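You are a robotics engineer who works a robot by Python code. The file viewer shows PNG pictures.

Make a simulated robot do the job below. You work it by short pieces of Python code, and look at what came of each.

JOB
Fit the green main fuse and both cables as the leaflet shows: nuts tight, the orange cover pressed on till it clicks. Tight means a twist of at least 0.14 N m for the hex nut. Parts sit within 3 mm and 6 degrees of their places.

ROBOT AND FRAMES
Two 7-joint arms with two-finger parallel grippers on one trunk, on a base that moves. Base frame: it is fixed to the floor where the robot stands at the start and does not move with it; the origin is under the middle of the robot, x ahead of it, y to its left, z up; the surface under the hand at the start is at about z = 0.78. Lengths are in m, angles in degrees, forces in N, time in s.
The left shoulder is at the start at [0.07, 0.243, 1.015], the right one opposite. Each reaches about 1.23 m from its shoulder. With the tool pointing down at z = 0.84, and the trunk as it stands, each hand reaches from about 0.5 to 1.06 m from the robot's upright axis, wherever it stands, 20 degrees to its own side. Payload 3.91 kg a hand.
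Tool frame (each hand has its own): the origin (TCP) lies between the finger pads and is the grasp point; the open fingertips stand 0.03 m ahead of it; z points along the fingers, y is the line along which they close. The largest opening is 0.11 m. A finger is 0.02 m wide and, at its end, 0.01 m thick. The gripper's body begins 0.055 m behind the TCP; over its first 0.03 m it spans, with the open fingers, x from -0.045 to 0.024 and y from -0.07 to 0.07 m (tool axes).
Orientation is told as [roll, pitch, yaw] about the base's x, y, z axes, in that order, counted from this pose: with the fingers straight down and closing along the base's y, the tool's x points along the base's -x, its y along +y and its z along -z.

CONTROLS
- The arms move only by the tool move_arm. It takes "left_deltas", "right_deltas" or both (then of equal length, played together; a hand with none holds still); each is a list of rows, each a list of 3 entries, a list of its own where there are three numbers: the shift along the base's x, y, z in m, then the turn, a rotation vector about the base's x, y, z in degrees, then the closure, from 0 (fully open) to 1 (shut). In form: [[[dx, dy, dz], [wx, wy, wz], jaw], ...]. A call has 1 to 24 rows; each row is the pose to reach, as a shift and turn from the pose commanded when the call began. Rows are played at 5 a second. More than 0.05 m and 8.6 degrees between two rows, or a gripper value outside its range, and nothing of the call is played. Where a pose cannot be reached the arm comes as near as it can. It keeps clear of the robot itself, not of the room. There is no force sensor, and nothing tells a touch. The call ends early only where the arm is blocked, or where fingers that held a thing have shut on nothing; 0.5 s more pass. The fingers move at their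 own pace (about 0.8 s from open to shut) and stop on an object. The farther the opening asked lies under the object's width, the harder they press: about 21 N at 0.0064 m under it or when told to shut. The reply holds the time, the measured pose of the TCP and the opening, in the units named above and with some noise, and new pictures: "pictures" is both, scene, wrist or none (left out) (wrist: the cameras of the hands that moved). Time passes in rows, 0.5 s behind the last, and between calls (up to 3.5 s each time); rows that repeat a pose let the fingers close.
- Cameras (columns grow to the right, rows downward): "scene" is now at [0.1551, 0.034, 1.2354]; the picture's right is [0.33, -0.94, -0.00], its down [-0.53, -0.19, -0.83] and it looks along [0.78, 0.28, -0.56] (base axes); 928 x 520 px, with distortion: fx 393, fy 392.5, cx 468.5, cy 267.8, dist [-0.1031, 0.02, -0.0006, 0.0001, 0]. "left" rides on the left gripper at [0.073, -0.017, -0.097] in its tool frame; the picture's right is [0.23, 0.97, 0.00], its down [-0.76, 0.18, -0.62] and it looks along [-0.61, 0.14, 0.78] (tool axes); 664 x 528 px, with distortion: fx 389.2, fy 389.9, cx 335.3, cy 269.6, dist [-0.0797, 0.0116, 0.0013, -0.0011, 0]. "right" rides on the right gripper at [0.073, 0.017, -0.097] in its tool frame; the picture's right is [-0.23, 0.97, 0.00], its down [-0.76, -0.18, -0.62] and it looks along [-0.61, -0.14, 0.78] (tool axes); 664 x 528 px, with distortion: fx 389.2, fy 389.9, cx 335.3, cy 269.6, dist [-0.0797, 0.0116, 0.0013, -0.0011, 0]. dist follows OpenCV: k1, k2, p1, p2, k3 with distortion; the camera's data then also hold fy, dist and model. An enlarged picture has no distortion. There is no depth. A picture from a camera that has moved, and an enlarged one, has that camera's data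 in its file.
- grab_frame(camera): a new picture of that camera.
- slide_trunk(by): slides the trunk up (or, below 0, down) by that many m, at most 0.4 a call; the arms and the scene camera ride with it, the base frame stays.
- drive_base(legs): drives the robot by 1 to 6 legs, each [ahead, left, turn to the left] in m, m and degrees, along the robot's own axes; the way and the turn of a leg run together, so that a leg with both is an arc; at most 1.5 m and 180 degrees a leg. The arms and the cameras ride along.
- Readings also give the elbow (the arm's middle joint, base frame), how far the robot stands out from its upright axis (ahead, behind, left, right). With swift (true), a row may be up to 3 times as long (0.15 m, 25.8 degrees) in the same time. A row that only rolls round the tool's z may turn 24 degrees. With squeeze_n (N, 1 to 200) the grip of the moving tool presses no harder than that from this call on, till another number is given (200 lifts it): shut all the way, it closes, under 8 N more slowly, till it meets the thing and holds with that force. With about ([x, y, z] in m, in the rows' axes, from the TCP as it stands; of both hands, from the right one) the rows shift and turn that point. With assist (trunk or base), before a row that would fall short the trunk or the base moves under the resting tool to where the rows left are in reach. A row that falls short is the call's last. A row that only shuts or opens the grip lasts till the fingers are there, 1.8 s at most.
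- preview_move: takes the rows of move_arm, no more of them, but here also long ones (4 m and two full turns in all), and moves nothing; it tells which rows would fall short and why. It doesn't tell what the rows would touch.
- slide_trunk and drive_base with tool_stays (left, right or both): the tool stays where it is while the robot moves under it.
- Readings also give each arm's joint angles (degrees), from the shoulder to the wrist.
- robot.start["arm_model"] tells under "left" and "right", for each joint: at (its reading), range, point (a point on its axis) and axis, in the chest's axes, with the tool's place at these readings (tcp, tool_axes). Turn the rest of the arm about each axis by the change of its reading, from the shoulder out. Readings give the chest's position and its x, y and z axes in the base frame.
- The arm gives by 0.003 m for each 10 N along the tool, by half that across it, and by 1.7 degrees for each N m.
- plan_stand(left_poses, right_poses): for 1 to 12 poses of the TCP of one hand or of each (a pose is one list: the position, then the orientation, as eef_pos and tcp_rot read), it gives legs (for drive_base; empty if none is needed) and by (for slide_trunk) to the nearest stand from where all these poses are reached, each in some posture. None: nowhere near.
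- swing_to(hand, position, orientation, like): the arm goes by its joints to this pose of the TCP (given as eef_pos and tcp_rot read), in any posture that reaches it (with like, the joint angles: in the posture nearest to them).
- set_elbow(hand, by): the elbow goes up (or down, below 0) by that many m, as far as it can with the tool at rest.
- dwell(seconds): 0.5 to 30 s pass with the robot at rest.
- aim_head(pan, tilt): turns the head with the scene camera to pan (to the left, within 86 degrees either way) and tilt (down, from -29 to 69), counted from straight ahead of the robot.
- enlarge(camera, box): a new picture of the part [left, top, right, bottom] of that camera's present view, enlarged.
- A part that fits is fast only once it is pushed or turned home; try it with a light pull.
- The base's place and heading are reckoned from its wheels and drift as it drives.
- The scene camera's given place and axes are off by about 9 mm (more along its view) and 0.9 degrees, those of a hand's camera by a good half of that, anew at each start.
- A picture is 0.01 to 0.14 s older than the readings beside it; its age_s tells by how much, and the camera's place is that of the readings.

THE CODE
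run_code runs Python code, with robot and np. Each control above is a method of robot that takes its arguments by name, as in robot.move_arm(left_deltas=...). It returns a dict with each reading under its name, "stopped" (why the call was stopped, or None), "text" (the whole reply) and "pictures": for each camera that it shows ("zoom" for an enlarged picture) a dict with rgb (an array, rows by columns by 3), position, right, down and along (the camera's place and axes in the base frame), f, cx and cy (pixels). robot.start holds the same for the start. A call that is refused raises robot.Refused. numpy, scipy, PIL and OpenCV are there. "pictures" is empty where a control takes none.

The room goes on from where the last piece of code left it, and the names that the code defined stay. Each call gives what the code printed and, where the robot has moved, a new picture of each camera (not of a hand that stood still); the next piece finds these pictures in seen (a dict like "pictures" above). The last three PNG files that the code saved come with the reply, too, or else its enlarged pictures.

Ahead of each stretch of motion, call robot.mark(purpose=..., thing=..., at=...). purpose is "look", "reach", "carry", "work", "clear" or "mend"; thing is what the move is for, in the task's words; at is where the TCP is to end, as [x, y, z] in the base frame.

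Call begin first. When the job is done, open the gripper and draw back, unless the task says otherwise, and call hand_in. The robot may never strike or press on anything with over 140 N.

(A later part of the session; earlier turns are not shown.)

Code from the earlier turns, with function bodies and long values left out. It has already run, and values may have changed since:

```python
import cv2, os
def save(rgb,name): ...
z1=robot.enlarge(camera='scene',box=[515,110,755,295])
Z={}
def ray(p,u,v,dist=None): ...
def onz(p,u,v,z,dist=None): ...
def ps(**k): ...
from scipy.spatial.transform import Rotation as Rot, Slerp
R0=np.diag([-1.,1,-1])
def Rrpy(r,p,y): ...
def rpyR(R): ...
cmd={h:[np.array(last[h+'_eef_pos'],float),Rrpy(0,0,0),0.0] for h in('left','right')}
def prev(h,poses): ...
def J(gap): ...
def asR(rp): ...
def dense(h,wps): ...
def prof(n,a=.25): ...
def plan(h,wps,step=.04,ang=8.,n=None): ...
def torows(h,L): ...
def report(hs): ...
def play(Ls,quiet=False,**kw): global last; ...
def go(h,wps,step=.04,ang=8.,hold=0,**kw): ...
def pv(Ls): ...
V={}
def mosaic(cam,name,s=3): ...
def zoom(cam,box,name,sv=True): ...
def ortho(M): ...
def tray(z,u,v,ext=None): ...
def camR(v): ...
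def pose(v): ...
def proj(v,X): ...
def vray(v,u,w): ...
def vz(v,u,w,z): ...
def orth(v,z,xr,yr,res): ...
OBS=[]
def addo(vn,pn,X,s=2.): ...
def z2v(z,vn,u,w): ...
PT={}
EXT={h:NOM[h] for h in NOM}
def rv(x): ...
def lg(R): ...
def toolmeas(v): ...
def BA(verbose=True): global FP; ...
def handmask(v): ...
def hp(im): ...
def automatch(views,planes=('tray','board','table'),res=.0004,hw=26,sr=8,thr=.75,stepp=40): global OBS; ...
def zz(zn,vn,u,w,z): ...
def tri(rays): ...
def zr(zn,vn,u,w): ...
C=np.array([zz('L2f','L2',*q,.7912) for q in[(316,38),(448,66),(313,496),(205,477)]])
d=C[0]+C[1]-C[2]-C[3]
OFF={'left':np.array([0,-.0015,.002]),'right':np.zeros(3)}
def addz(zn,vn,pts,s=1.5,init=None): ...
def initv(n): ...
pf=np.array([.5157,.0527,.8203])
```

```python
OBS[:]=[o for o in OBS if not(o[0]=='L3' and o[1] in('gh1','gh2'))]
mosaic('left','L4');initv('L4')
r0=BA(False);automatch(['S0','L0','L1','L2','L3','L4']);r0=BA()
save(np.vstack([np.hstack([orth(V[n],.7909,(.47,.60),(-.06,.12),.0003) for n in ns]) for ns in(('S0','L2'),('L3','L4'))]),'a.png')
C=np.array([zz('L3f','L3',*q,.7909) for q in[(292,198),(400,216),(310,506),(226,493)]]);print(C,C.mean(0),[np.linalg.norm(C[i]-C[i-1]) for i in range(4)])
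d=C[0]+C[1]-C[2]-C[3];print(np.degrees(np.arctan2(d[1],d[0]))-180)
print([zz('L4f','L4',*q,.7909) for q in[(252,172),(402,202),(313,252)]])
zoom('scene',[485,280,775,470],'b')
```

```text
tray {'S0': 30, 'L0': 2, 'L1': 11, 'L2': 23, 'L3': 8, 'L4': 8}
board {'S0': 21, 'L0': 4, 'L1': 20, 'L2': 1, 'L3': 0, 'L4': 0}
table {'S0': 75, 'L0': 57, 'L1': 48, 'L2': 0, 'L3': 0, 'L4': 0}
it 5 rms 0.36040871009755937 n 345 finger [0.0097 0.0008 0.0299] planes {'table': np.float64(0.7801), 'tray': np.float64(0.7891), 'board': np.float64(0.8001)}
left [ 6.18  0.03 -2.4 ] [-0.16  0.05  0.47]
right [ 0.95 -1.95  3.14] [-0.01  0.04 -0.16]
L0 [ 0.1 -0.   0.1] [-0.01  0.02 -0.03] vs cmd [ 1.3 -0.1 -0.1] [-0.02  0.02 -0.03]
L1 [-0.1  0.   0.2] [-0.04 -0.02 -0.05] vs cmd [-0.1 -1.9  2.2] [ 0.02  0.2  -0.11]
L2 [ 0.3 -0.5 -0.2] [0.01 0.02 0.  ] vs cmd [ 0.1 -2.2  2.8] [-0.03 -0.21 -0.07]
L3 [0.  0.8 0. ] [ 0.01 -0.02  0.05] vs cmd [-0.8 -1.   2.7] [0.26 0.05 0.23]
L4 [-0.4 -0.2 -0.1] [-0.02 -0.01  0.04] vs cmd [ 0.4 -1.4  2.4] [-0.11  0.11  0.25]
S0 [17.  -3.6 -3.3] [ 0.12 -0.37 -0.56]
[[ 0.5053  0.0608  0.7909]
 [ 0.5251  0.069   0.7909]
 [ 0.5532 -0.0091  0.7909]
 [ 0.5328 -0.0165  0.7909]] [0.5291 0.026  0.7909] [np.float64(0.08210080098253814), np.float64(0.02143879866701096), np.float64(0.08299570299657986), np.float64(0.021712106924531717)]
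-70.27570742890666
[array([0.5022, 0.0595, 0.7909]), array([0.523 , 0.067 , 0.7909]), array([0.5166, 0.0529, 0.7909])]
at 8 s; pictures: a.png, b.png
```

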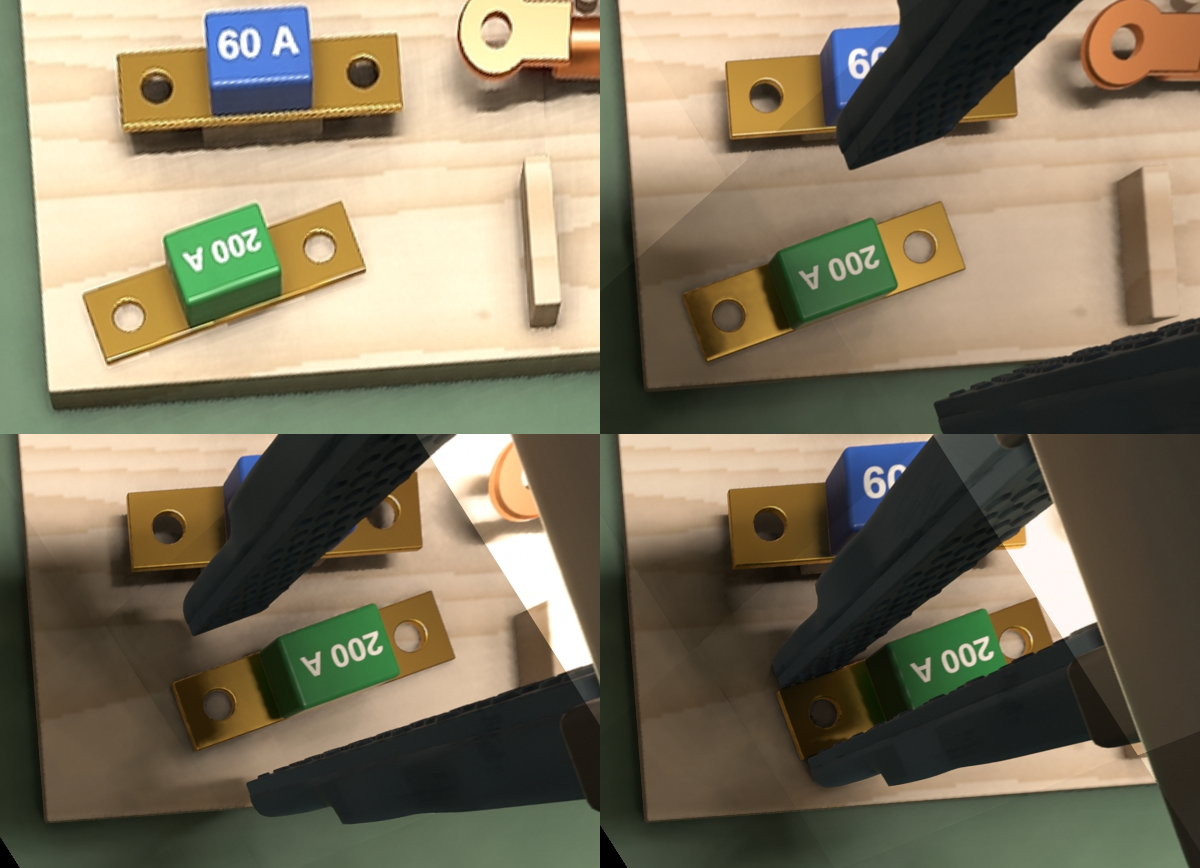

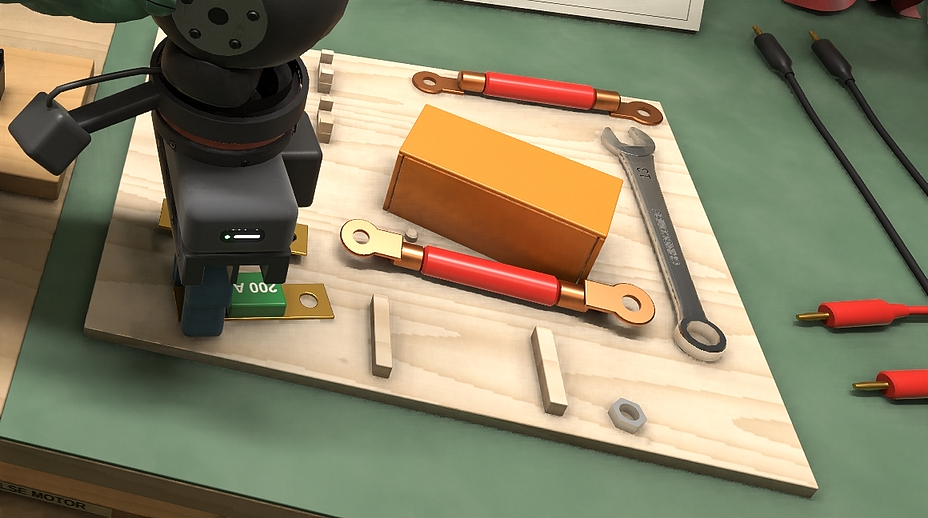

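```python
pf=np.array([.5269,.0241,.8203])
OFF['left']=np.array([-.0003,-.001,.002])
robot.mark(purpose='mend',thing='green main fuse',at=list(pf))
r=go('left',[(cmd['left'][0],None,J(.028))],pictures='none')
r=go('left',[((cmd['left'][0]+pf-OFF['left'])/2+[0,0,.003],None),(pf-OFF['left'],[0,0,-70.3])],step=.012,pictures='none')
zoom('left',[230,90,450,330],'L5f')
```

```text
rows 1
left t 8.8 pos [0.5161 0.0531 0.82  ] rot [-0.3, 0.1, -70.1] gap 0.0281 err mm [-0.4 -0.6  2.1] deg [-0.   0.3  0.2] q [91.2, 39.1, -91.0, 134.0, 90.1, -89.1, 24.8] chest z 1.012
rows 4
left t 10.3 pos [0.5263 0.0245 0.8196] rot [-0.3, 0.1, -70.1] gap 0.0281 err mm [-0.9 -0.6  1.3] deg [-0.   0.3  0.2] q [91.2, 35.4, -91.4, 131.4, 89.9, -88.8, 25.9] chest z 1.0143
at 10 s; pictures: scene, left, L5f.png
```

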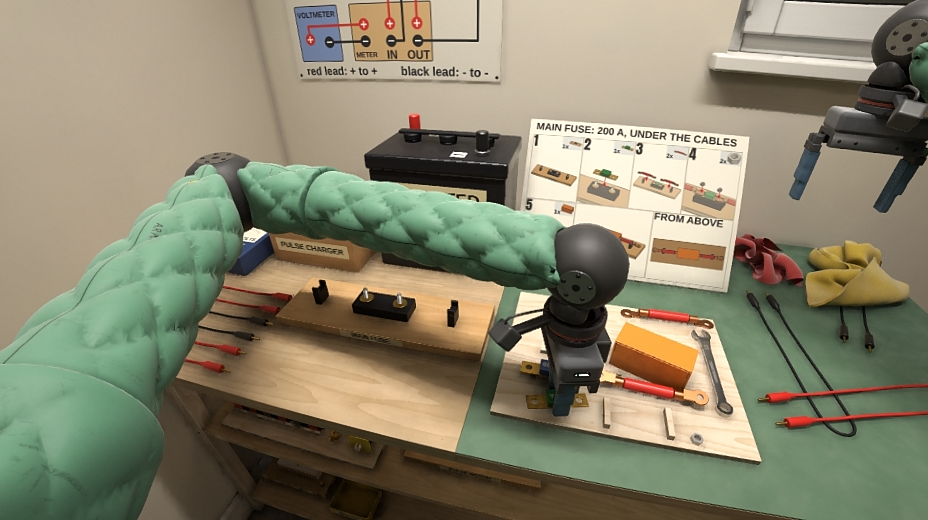

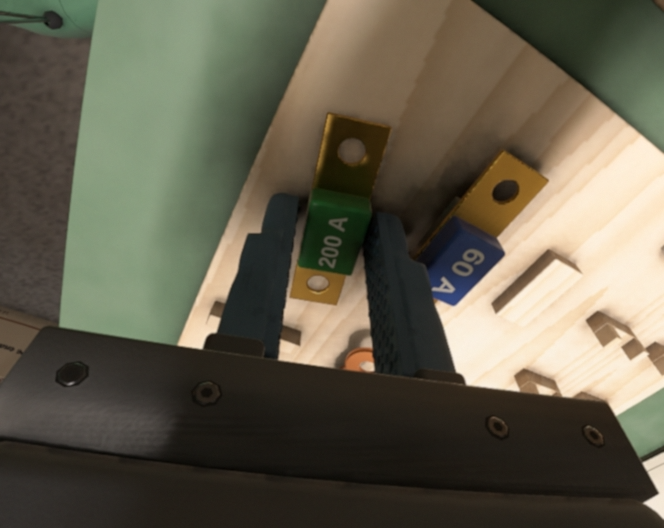

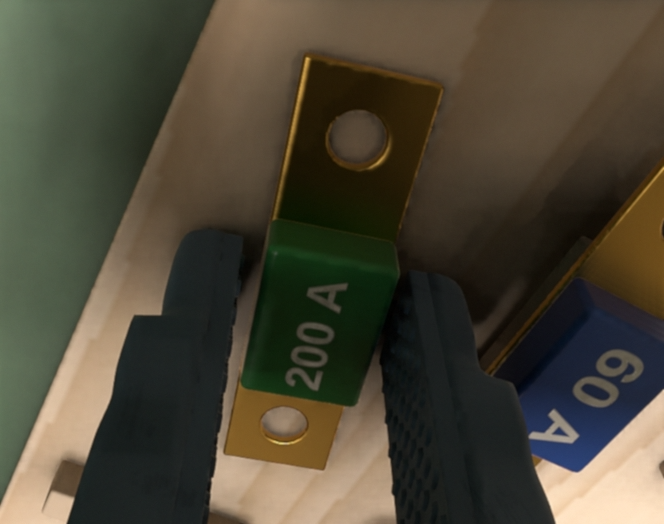

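```python
mosaic('left','L5');initv('L5')
r=go('left',[(cmd['left'][0],None,1.)],pictures='none')
zoom('left',[230,90,450,330],'L6f')
def tz(zn,u,w,z):
    o,d=tray(Z[zn],u,w,EXT);return o+d*(z-o[2])/d[2]
print([tz('L5f',*q,.029) for q in[(359,140),(284,425)]])
```

```text
rows 1
left t 10.8 pos [0.5274 0.0242 0.819 ] rot [-0.3, 0.1, -70.1] gap 0.0212 err mm [ 0.2 -0.9  0.7] deg [-0.   0.3  0.2] q [91.2, 35.4, -91.4, 131.3, 90.0, -88.8, 25.8] chest z 1.0144
[array([0.0312, 0.0003, 0.029 ]), array([-0.0299,  0.0001,  0.029 ])]
at 11 s; pictures: scene, left, L6f.png
```

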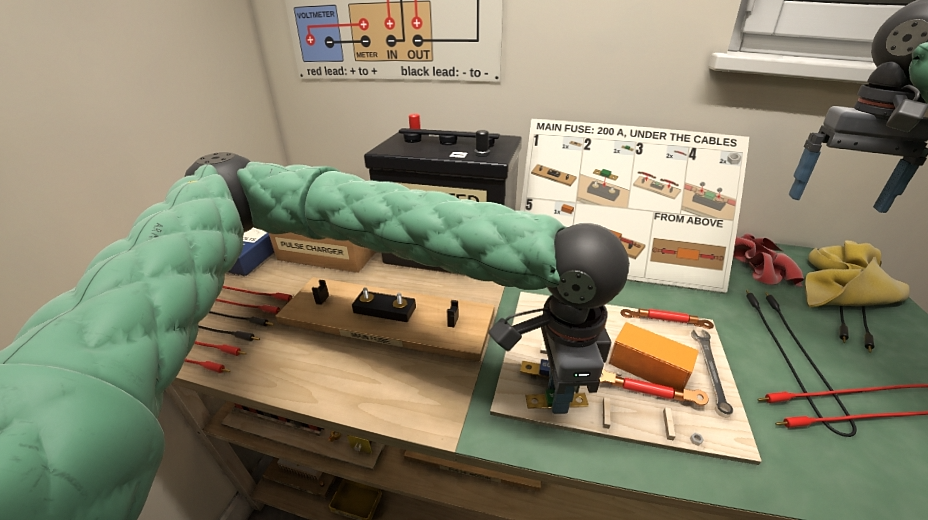

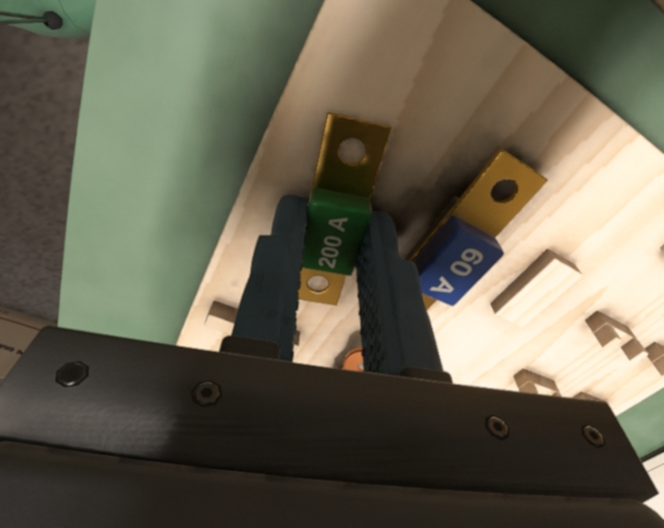

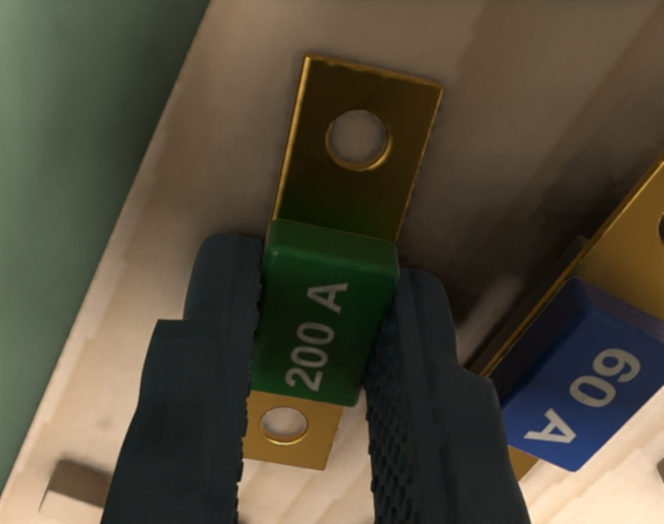

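```python
mid=(PT['sL']+PT['sR'])/2
robot.mark(purpose='carry',thing='green main fuse',at=[mid[0],mid[1],.8525])
Rt=Rrpy(0,0,-85.1);pt=np.r_[mid[:2],.880]-Rt@[.0006,.0002,0]
L=plan('left',[([.529,.032,.865],[0,0,-71]),([.57,.17,.905],[0,0,-79]),(pt+[-.002,-.012,.014],[0,0,-85.1]),(pt-OFF['left'],Rt)],step=.04);pv({'left':L})
r=play({'left':L},pictures='none')
zoom('left',[260,100,420,310],'L7f');zoom('scene',[335,250,455,330],'S7')
```

```text
12 rows: every row is in reach
left t 14.4 pos [0.6125 0.3313 0.8783] rot [-0.1, 0.2, -85.1] gap 0.0212 err mm [-0.3 -0.3  0.3] deg [0.2 0.1 0. ] q [93.0, 68.2, -86.3, 125.5, 94.3, -94.6, -27.6] chest z 1.0143
at 14 s; pictures: scene, left, L7f.png, S7.png
```

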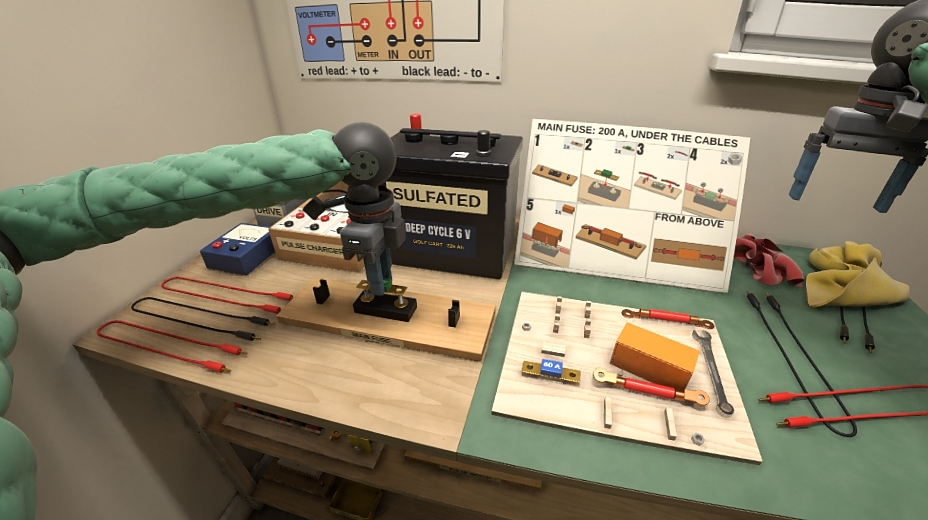

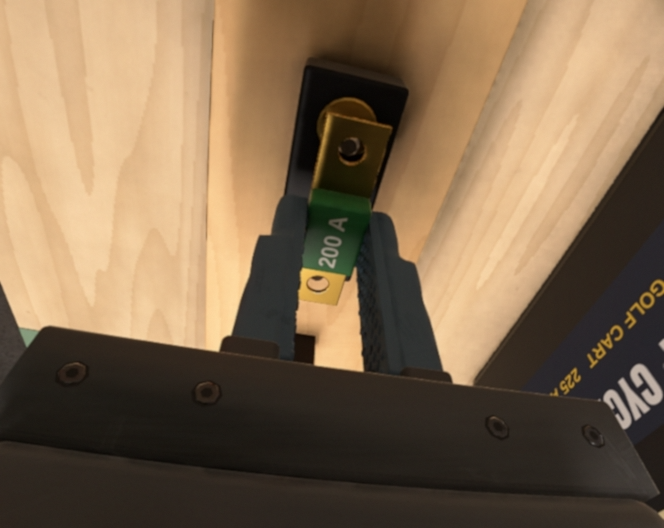

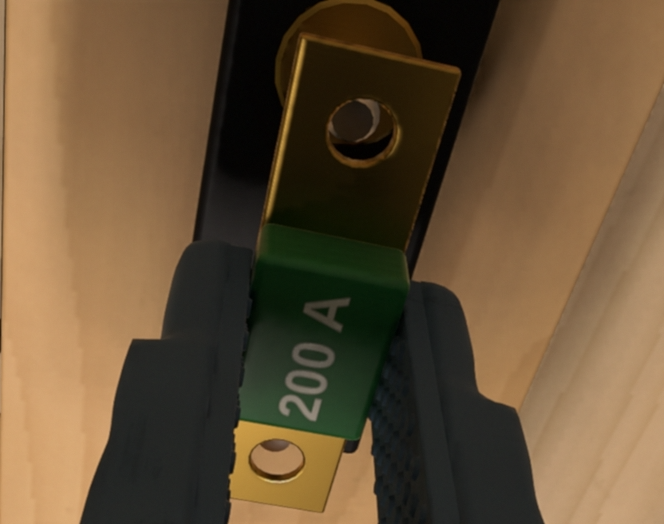

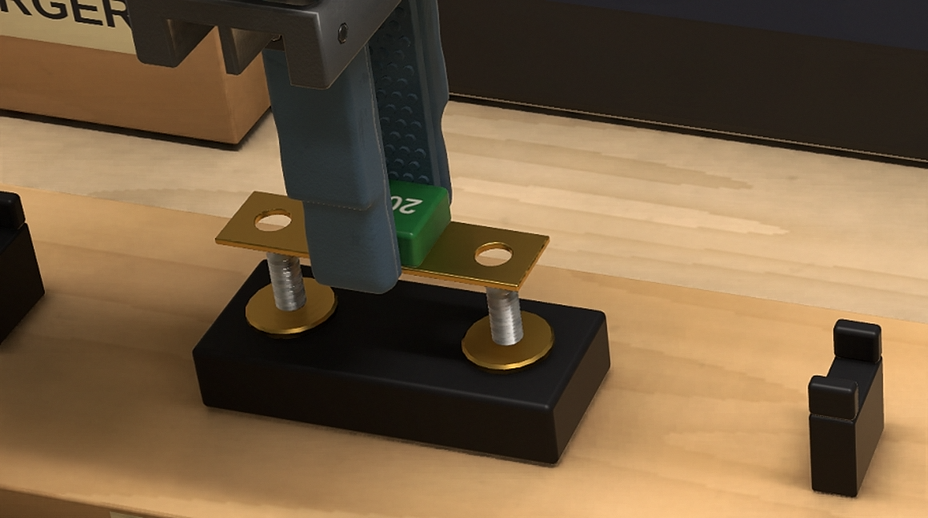

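```python
mosaic('left','L7');initv('L7')
def inits(n,ref='S0'):
    v=V[n];a=V[ref];v['Pt']=np.array(v['position'])+a['Pt']-a['position'];v['PR']=camR(v)@camR(a).T@a['PR'];v['dx']=np.r_[v['Pt']-v['position'],lg(v['PR']@camR(v).T)]
mosaic('scene','S7');inits('S7')
addz('L7f','L7',dict(sL=(352,122),h1=(364,133),h2=(277,460)),init=.85)
addz('S7','S7',dict(pL=(290.5,308),pR=(507,339.5),h1=(273,218.5),h2=(494,254)),init=.85)
VS=['S0','L0','L1','L2','L3','L4','L5','L7','S7']
automatch(VS);r0=BA(False);automatch(VS);r0=BA()
for p in('sL','sR','pL','pR','h1','h2'): print(p,PT[p])
def resid(r0,th=1.3):
    for k,o in enumerate(OBS):
        if o[1][0]!='a' and np.hypot(*r0[2*k:2*k+2])>th: print('big',o[0],o[1],r0[2*k:2*k+2])
resid(r0)
```

```text
tray {'S0': 60, 'L0': 2, 'L1': 12, 'L2': 24, 'L3': 8, 'L4': 8, 'L5': 6, 'L7': 0, 'S7': 59}
board {'S0': 35, 'L0': 4, 'L1': 20, 'L2': 1, 'L3': 0, 'L4': 0, 'L5': 0, 'L7': 0, 'S7': 35}
table {'S0': 236, 'L0': 58, 'L1': 48, 'L2': 0, 'L3': 0, 'L4': 0, 'L5': 0, 'L7': 93, 'S7': 214}
tray {'S0': 60, 'L0': 2, 'L1': 12, 'L2': 23, 'L3': 9, 'L4': 9, 'L5': 6, 'L7': 0, 'S7': 60}
board {'S0': 34, 'L0': 4, 'L1': 20, 'L2': 1, 'L3': 0, 'L4': 0, 'L5': 0, 'L7': 0, 'S7': 34}
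table {'S0': 239, 'L0': 58, 'L1': 48, 'L2': 0, 'L3': 0, 'L4': 0, 'L5': 0, 'L7': 95, 'S7': 220}
it 9 rms 0.28158473591516275 n 978 finger [0.0098 0.0008 0.0299] planes {'table': np.float64(0.7801), 'tray': np.float64(0.7891), 'board': np.float64(0.8002)}
left [ 6.32 -0.06 -2.48] [-0.19  0.02  0.46]
right [ 1.   -1.95  3.04] [-0.02  0.04 -0.16]
L0 [0.  0.  0.1] [-0.02  0.03 -0.04] vs cmd [ 1.3 -0.1 -0.1] [-0.03  0.02 -0.04]
L1 [-0.2  0.   0.1] [-0.03 -0.03 -0.05] vs cmd [-0.3 -1.9  2.1] [ 0.03  0.19 -0.12]
L2 [ 0.3 -0.5 -0.3] [ 0.02  0.04 -0.01] vs cmd [ 0.1 -2.2  2.6] [-0.02 -0.19 -0.08]
L3 [ 0.   0.8 -0.1] [ 0.01 -0.01  0.04] vs cmd [-0.8 -1.   2.6] [0.26 0.07 0.23]
L4 [-0.4 -0.4 -0.2] [-0.02 -0.01  0.07] vs cmd [ 0.4 -1.5  2.3] [-0.11  0.11  0.29]
L5 [-0.1 -0.   0.3] [ 0.01 -0.03  0.08] vs cmd [-0.3 -1.7  1.6] [-0.06  0.18  0.28]
L7 [0.2 0.2 0.2] [-0.02 -0.   -0.08] vs cmd [-0.3 -0.1  0. ] [ 0.09  0.12 -0.08]
S0 [16.9 -3.5 -3.3] [ 0.13 -0.38 -0.56]
S7 [17.  -3.6 -3.3] [ 0.13 -0.36 -0.55]
sL [0.6092 0.3614 0.8422]
sR [0.6153 0.3008 0.8413]
pL [0.6099 0.3622 0.8209]
pR [0.6152 0.3011 0.8216]
h1 [0.6102 0.3629 0.8494]
h2 [0.615  0.3019 0.8492]
big S0 NR [-0.7922  2.7706]
big L1 NR [-2.6073 -2.8876]
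big L1 tNL [-1.7118  0.2988]
big S0 pL [-0.5343  1.2256]
at 14 s; pictures: 170_zoom.png, 171_zoom.png, 172_zoom.png
```

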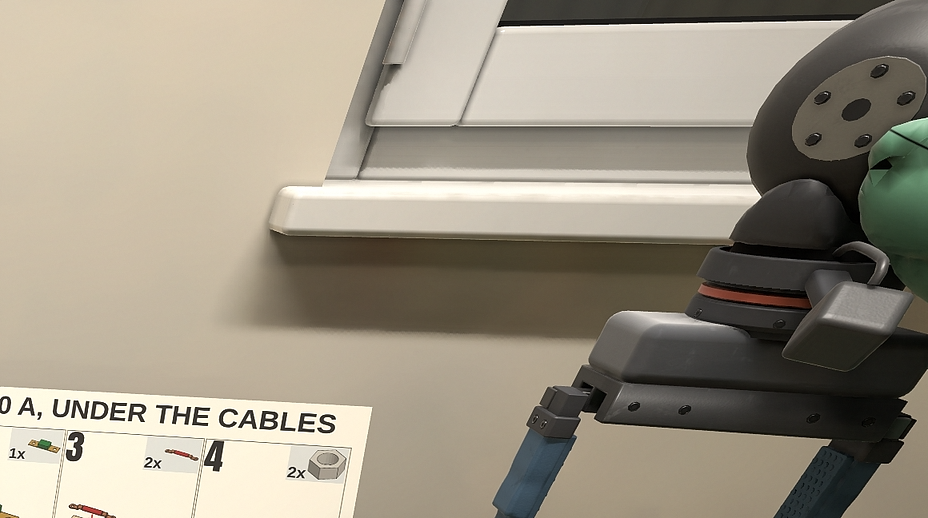

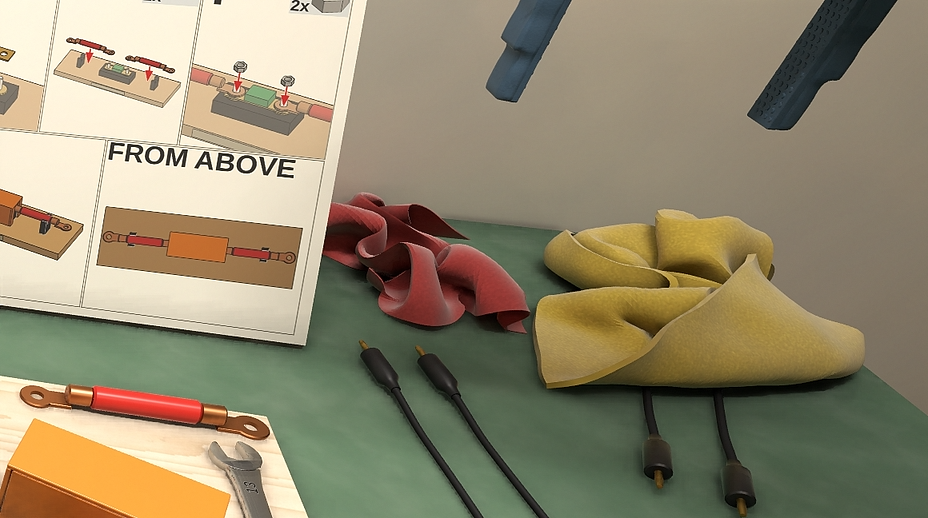

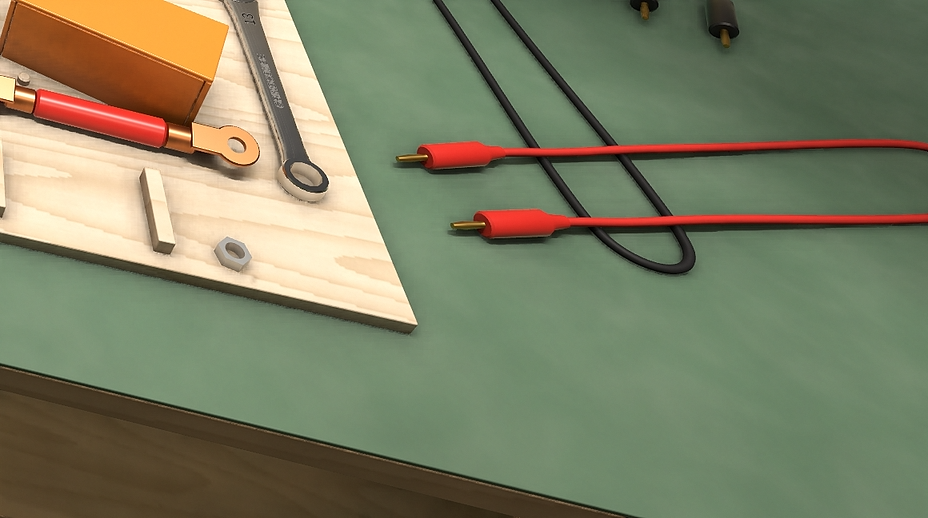

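```python
OBS[:]=[o for o in OBS if o[1] not in('NR','tNL') and not(o[1]=='pL' and o[0]=='S7')]
c=cmd['left'][0].copy()
r=go('left',[(c+[-.0002,-.0008,-.004],[0,0,-84.6]),(c+[-.0002,-.0008,-.011],[0,0,-84.6])],step=.005,pictures='none')
zoom('left',[260,100,420,310],'L8f');zoom('scene',[335,250,455,330],'S8')
```

```text
rows 3
left t 15.4 pos [0.6124 0.3318 0.8683] rot [-0.3, 0.1, -84.8] gap 0.0212 err mm [-0.2  1.   1.3] deg [ 0.1  0.3 -0.2] q [92.2, 68.1, -86.5, 125.5, 93.7, -94.0, -27.1] chest z 1.0143
at 15 s; pictures: scene, left, L8f.png, S8.png
```

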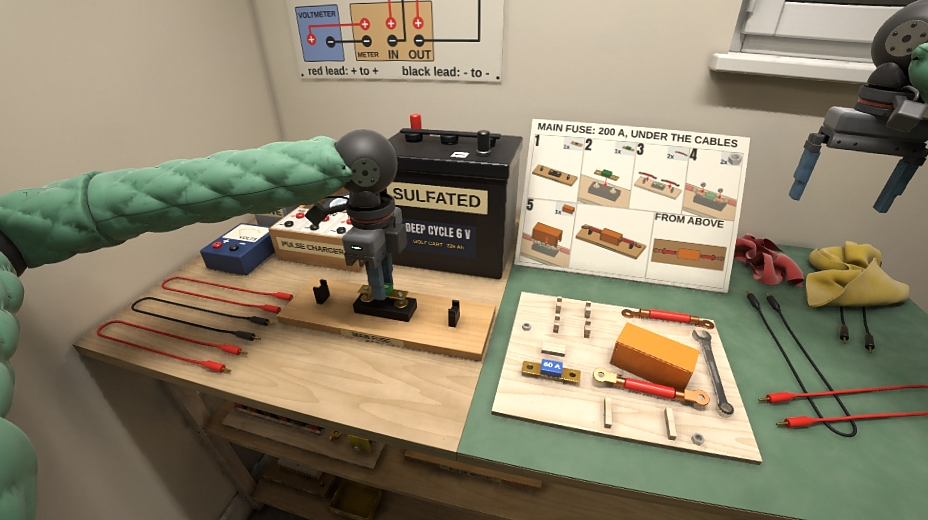

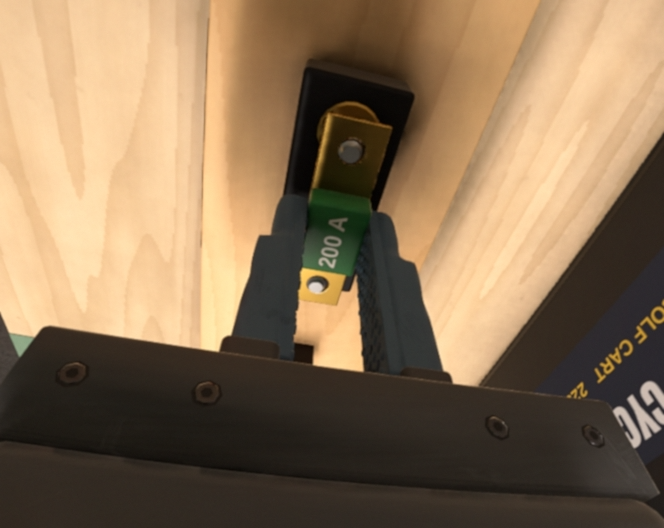

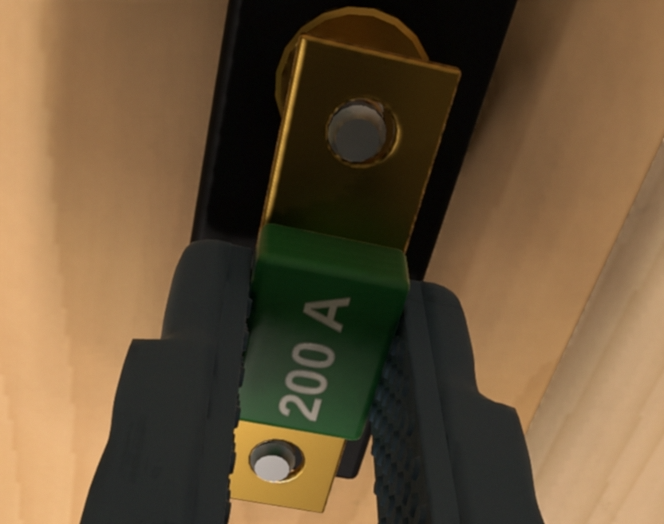

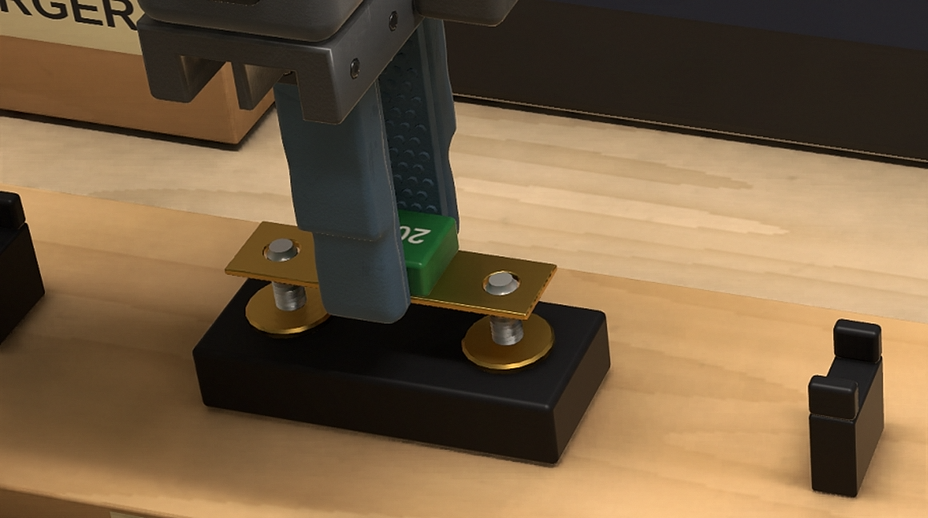

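```python
c=cmd['left'][0].copy()
r=go('left',[(c+[-.0006,0,-.0168],None)],step=.007,pictures='none')
zoom('left',[260,100,420,310],'L9f');zoom('scene',[335,250,455,330],'S9')
for n,k,uv,z in [('cabN e1','p2',(156,93),.8047),('cabN e2','p2',(657,216),.8047),('cabF e1','p3',(165,98),.792),('cabF e2','p3',(625,163),.792),
 ('redN1','p2',(274,136),.7962),('redN2','p2',(523,196),.7962),('redF1','p3',(284,103),.798),('redF2','p3',(516,134),.798),
 ('nutN','p2',(653,417),.7956),('nutF','B',(173,112),.7956),('peg','p2',(250,86),.794),
 ('cover','p3',(160,148),.835),('cover','p3',(582,311),.835),('cover','p3',(545,435),.835),('cover','p3',(102,251),.835),('coverbot','p3',(66,373),.789)]:
    print(n,zz(k,'S0',*uv,z))
save(orth(V['S0'],.789,(.48,.79),(-.24,.02),.0003),'a.png')
```

```text
rows 3
left t 16.2 pos [0.6116 0.33   0.8526] rot [-0.3, 0.1, -84.6] gap 0.0212 err mm [-0.4 -0.8  2.4] deg [0.1 0.3 0. ] q [90.9, 68.2, -87.0, 125.8, 92.2, -92.9, -27.0] chest z 1.0145
cabN e1 [ 0.5779 -0.0267  0.8047]
cabN e2 [ 0.5776 -0.1619  0.8047]
cabF e1 [ 0.7465 -0.0658  0.792 ]
cabF e2 [ 0.7596 -0.2     0.792 ]
redN1 [ 0.5804 -0.0621  0.7962]
redN2 [ 0.5808 -0.1302  0.7962]
redF1 [ 0.7481 -0.1     0.798 ]
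redF2 [ 0.7555 -0.1673  0.798 ]
nutN [ 0.5176 -0.1549  0.7956]
nutF [0.6567 0.0964 0.7956]
peg [ 0.6003 -0.0555  0.794 ]
cover [ 0.6672 -0.055   0.835 ]
cover [ 0.6366 -0.1574  0.835 ]
cover [ 0.589  -0.1426  0.835 ]
cover [ 0.6196 -0.0405  0.835 ]
coverbot [ 0.6187 -0.0403  0.789 ]
at 16 s; pictures: scene, left, L9f.png, S9.png, a.png
```

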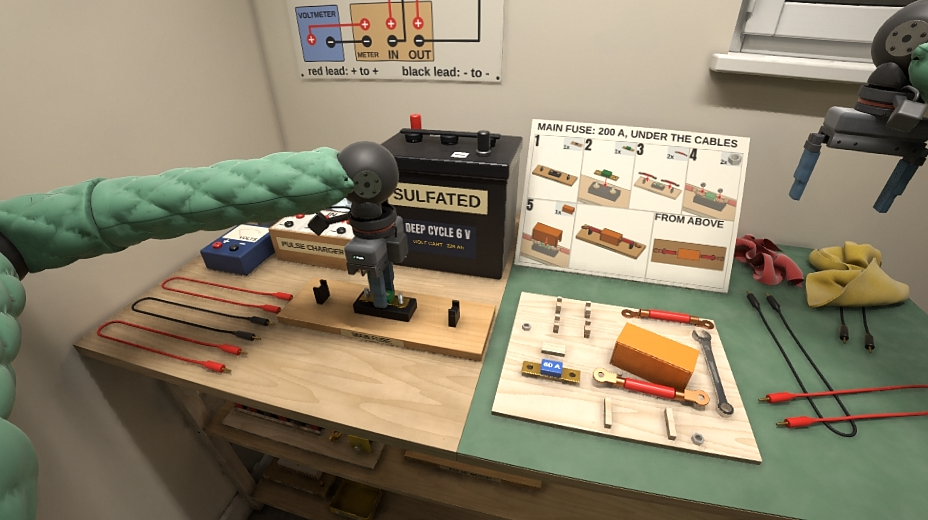

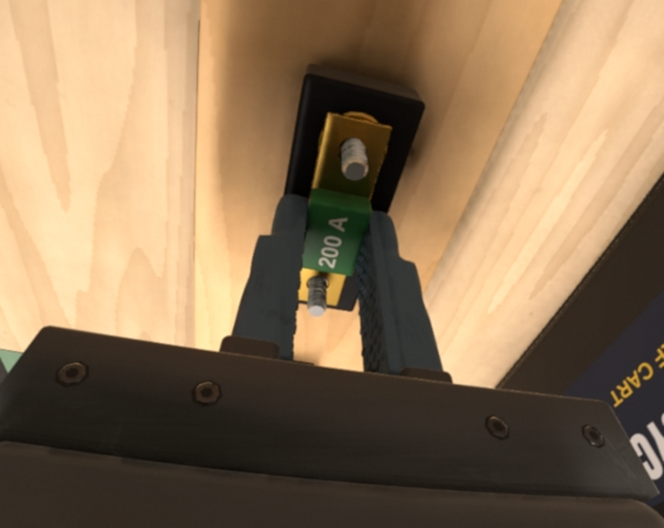

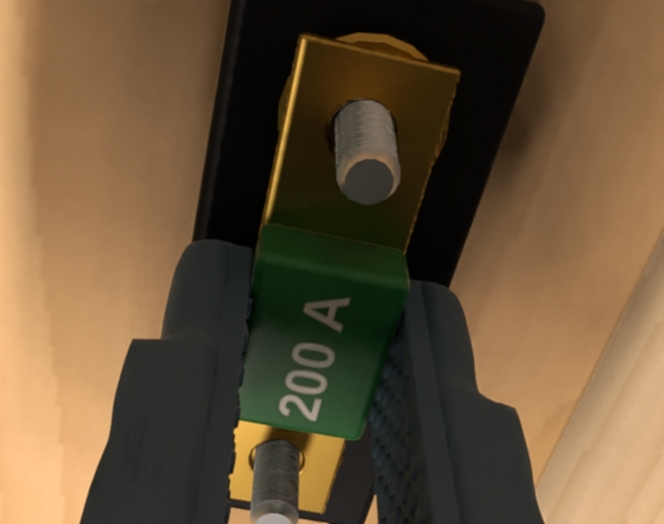

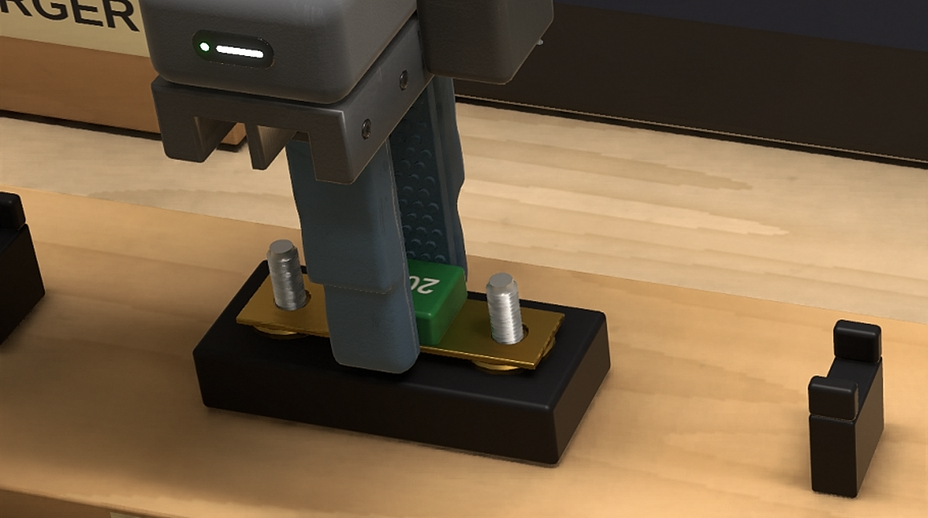

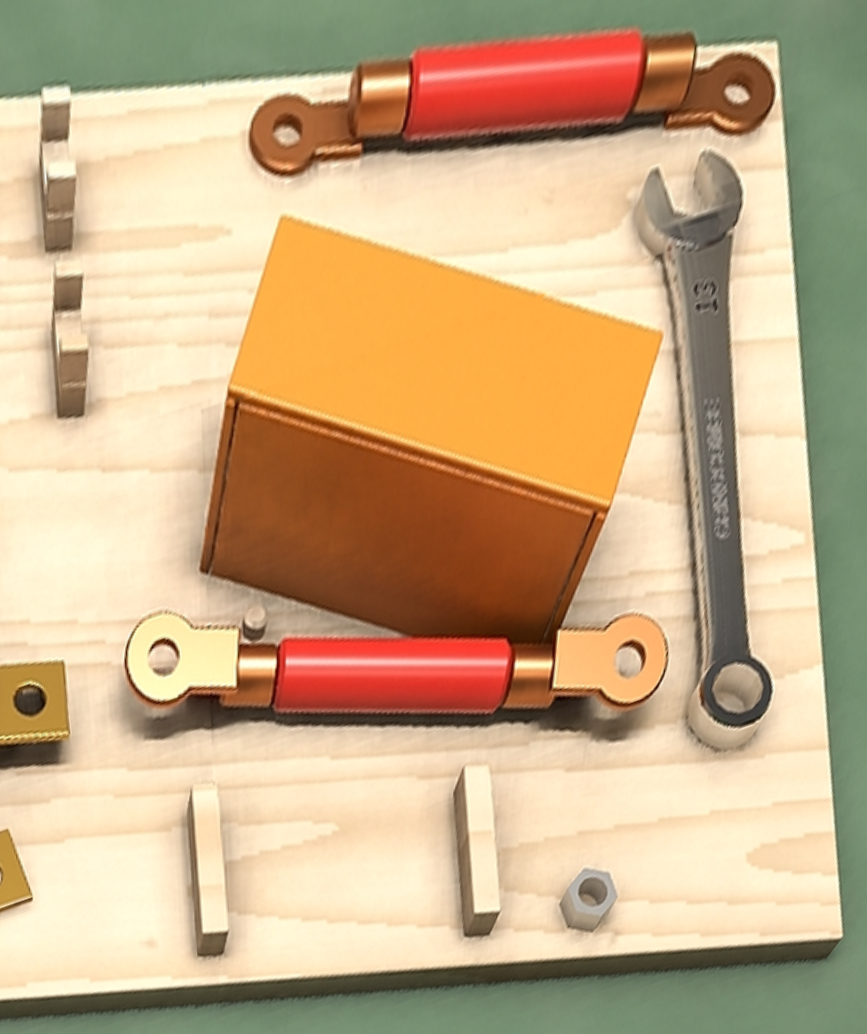

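```python
Z['A']=z1['pictures']['zoom']
print(zz('A','S0',710,510,.781),zz('A','S0',122,431,.781),[zz('A','S0',787,79,z) for z in(.98,1.0,1.02)])
def Rax(a,d): return Rot.from_euler(a,d,degrees=True).as_matrix()
RL_h=Rax('x',-90)@R0;RR_h=Rax('x',90)@Rax('z',-180)@R0
print(RL_h,RR_h)
HC=np.array([.57,.05,.99])
prev('left',[([.61,.33,.92],[0,0,-80]),(HC+[-.022,.11,0],RL_h),(HC+[-.022,.021,0],RL_h),(HC+[-.022,.11,0],RL_h),([.605,.41,.93],[0,0,95.3]),([.605,.41,.855],[0,0,95.3])]);
prev('right',[([.70,-.22,.98],[0,0,-45]),([.58,-.075,.89],[0,0,-90]),([.58,-.075,.82],[0,0,-90]),([.58,-.075,.89],[0,0,-90]),(HC+[.022,-.022,0],RR_h),(HC+[.022,-.1,0],RR_h),([.75,-.11,.9],[0,0,-84]),([.75,-.11,.82],[0,0,-84])]);
def crop(vn,X,r=.02,sz=500,name=None):
    v=V[vn];c=proj(v,X);h=v['f']*r/((np.array(X)-pose(v)[0])@pose(v)[1][:,2]);k=sz/(2*h)
    M=np.array([[k,0,-k*(c[0]-h)],[0,k,-k*(c[1]-h)]]);im=cv2.warpAffine(v['rgb'],M,(sz,sz),flags=cv2.INTER_CUBIC)
    z=dict(rgb=im,f=v['f']*k,cx=k*(v['cx']-c[0]+h),cy=k*(v['cy']-c[1]+h),cam=v['cam'])
    if name: Z[name]=z
    return z
save(np.hstack([crop(n,[.578,-.036,.803],.028,600,'e'+n)['rgb'] for n in('S0','L2')]),'a.png')
```

```text
[ 0.8869 -0.2602  0.781 ] [0.853 0.162 0.781] [array([ 1.328 , -0.3408,  0.98  ]), array([ 1.2363, -0.3113,  1.    ]), array([ 1.1446, -0.2819,  1.02  ])]
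[[-1.  0.  0.]
 [ 0.  0. -1.]
 [ 0. -1. -0.]] [[ 1.  0.  0.]
 [ 0. -0.  1.]
 [ 0. -1. -0.]]
every row is in reach
every row is in reach
at 16 s; pictures: scene, a.png
```

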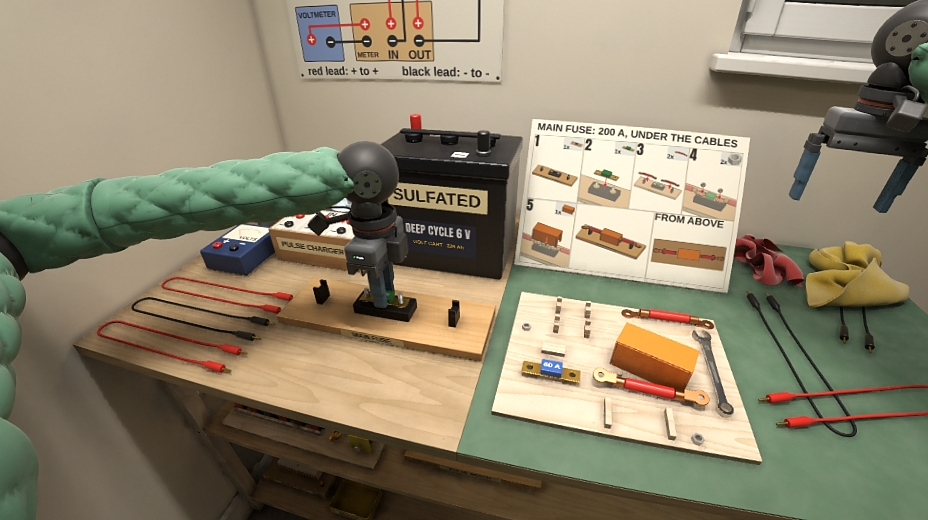

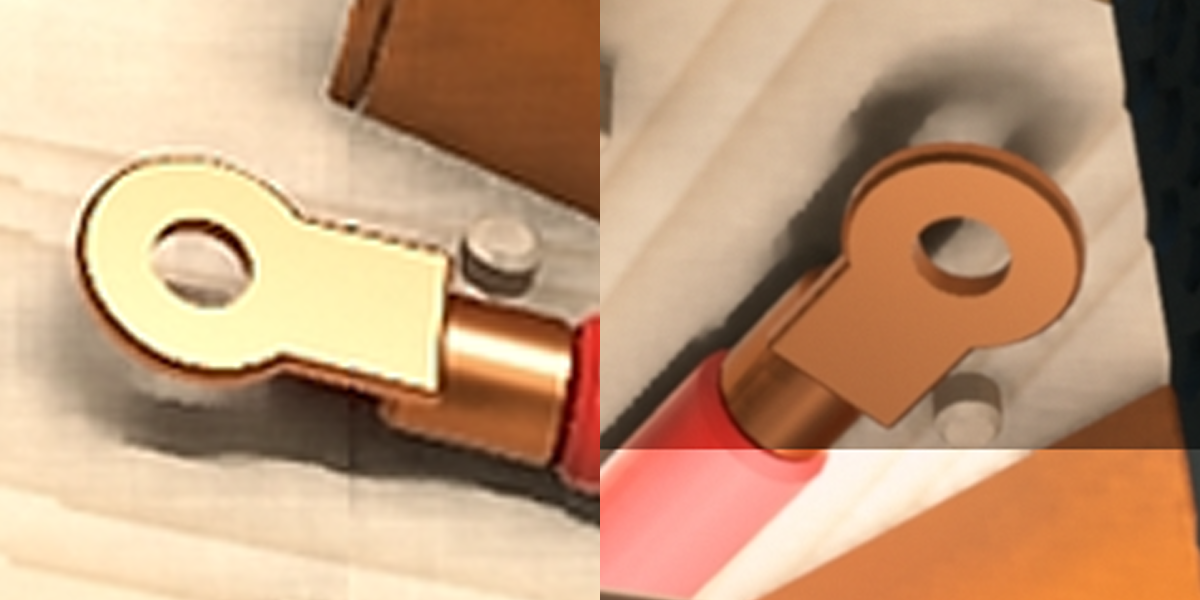

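```python
a=tri([zr('eS0','S0',448,257),zr('eL2','L2',288,427)]);b=tri([zr('eS0','S0',438,392),zr('eL2','L2',173,347)]);print(a,b,np.degrees(np.arctan2(*(a[0]-b[0])[[2,0]])),tri([zr('eS0','S0',203,263),zr('eL2','L2',362,256)]))
robot.mark(purpose='clear',thing='green main fuse',at=[.605,.32,.925])
r=go('left',[(cmd['left'][0],None,J(.036))],pictures='none')
r=go('left',[(cmd['left'][0]+[0,0,.03],None),([.605,.32,.925],[0,0,-72],J(.045))],step=.03,pictures='none')
robot.mark(purpose='reach',thing='cable (the one lying upside down)',at=[.577,-.074,.82])
r=go('right',[([.70,-.205,.975],[0,0,-48],J(.07))],pictures='none')
mosaic('right','R1');initv('R1');mosaic('left','L10');initv('L10')
zoom('right',[180,200,300,295],'R1f1',False);zoom('right',[380,155,500,250],'R1f2',False)
save(np.hstack([Z['R1f1']['rgb'],Z['R1f2']['rgb']]),'b.png');zoom('scene',[335,250,455,330],'S10')
```

```text
(array([ 0.585 , -0.0485,  0.806 ]), [np.float64(0.11), np.float64(0.11)]) (array([ 0.5721, -0.0487,  0.8019]), [np.float64(0.1), np.float64(0.1)]) 17.596084972670788 (array([ 0.5785, -0.0271,  0.8042]), [np.float64(0.06), np.float64(0.06)])
rows 1
left t 16.8 pos [0.6117 0.3306 0.8508] rot [-0.3, 0.1, -84.6] gap 0.0363 err mm [-0.3 -0.2  0.6] deg [0.1 0.3 0. ] q [90.9, 68.2, -87.0, 125.8, 92.2, -92.8, -27.0] chest z 1.0142
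rows 4
left t 18.1 pos [0.6039 0.3194 0.9255] rot [0.1, 0.0, -71.8] gap 0.0455 err mm [-1.1 -0.6  0.5] deg [ 0.  -0.1  0.2] q [96.6, 66.9, -84.3, 125.9, 98.5, -97.7, -12.2] chest z 1.0139
rows 8
right t 21.1 pos [ 0.6996 -0.2062  0.9763] rot [-0.2, -0.2, -47.8] gap 0.0689 err mm [-0.4 -1.2  1.3] deg [-0.3  0.   0.2] q [97.2, 49.6, -81.1, 112.6, -80.4, 101.3, -67.9] chest z 1.0144
at 21 s; pictures: scene, right, left, b.png, S10.png
```

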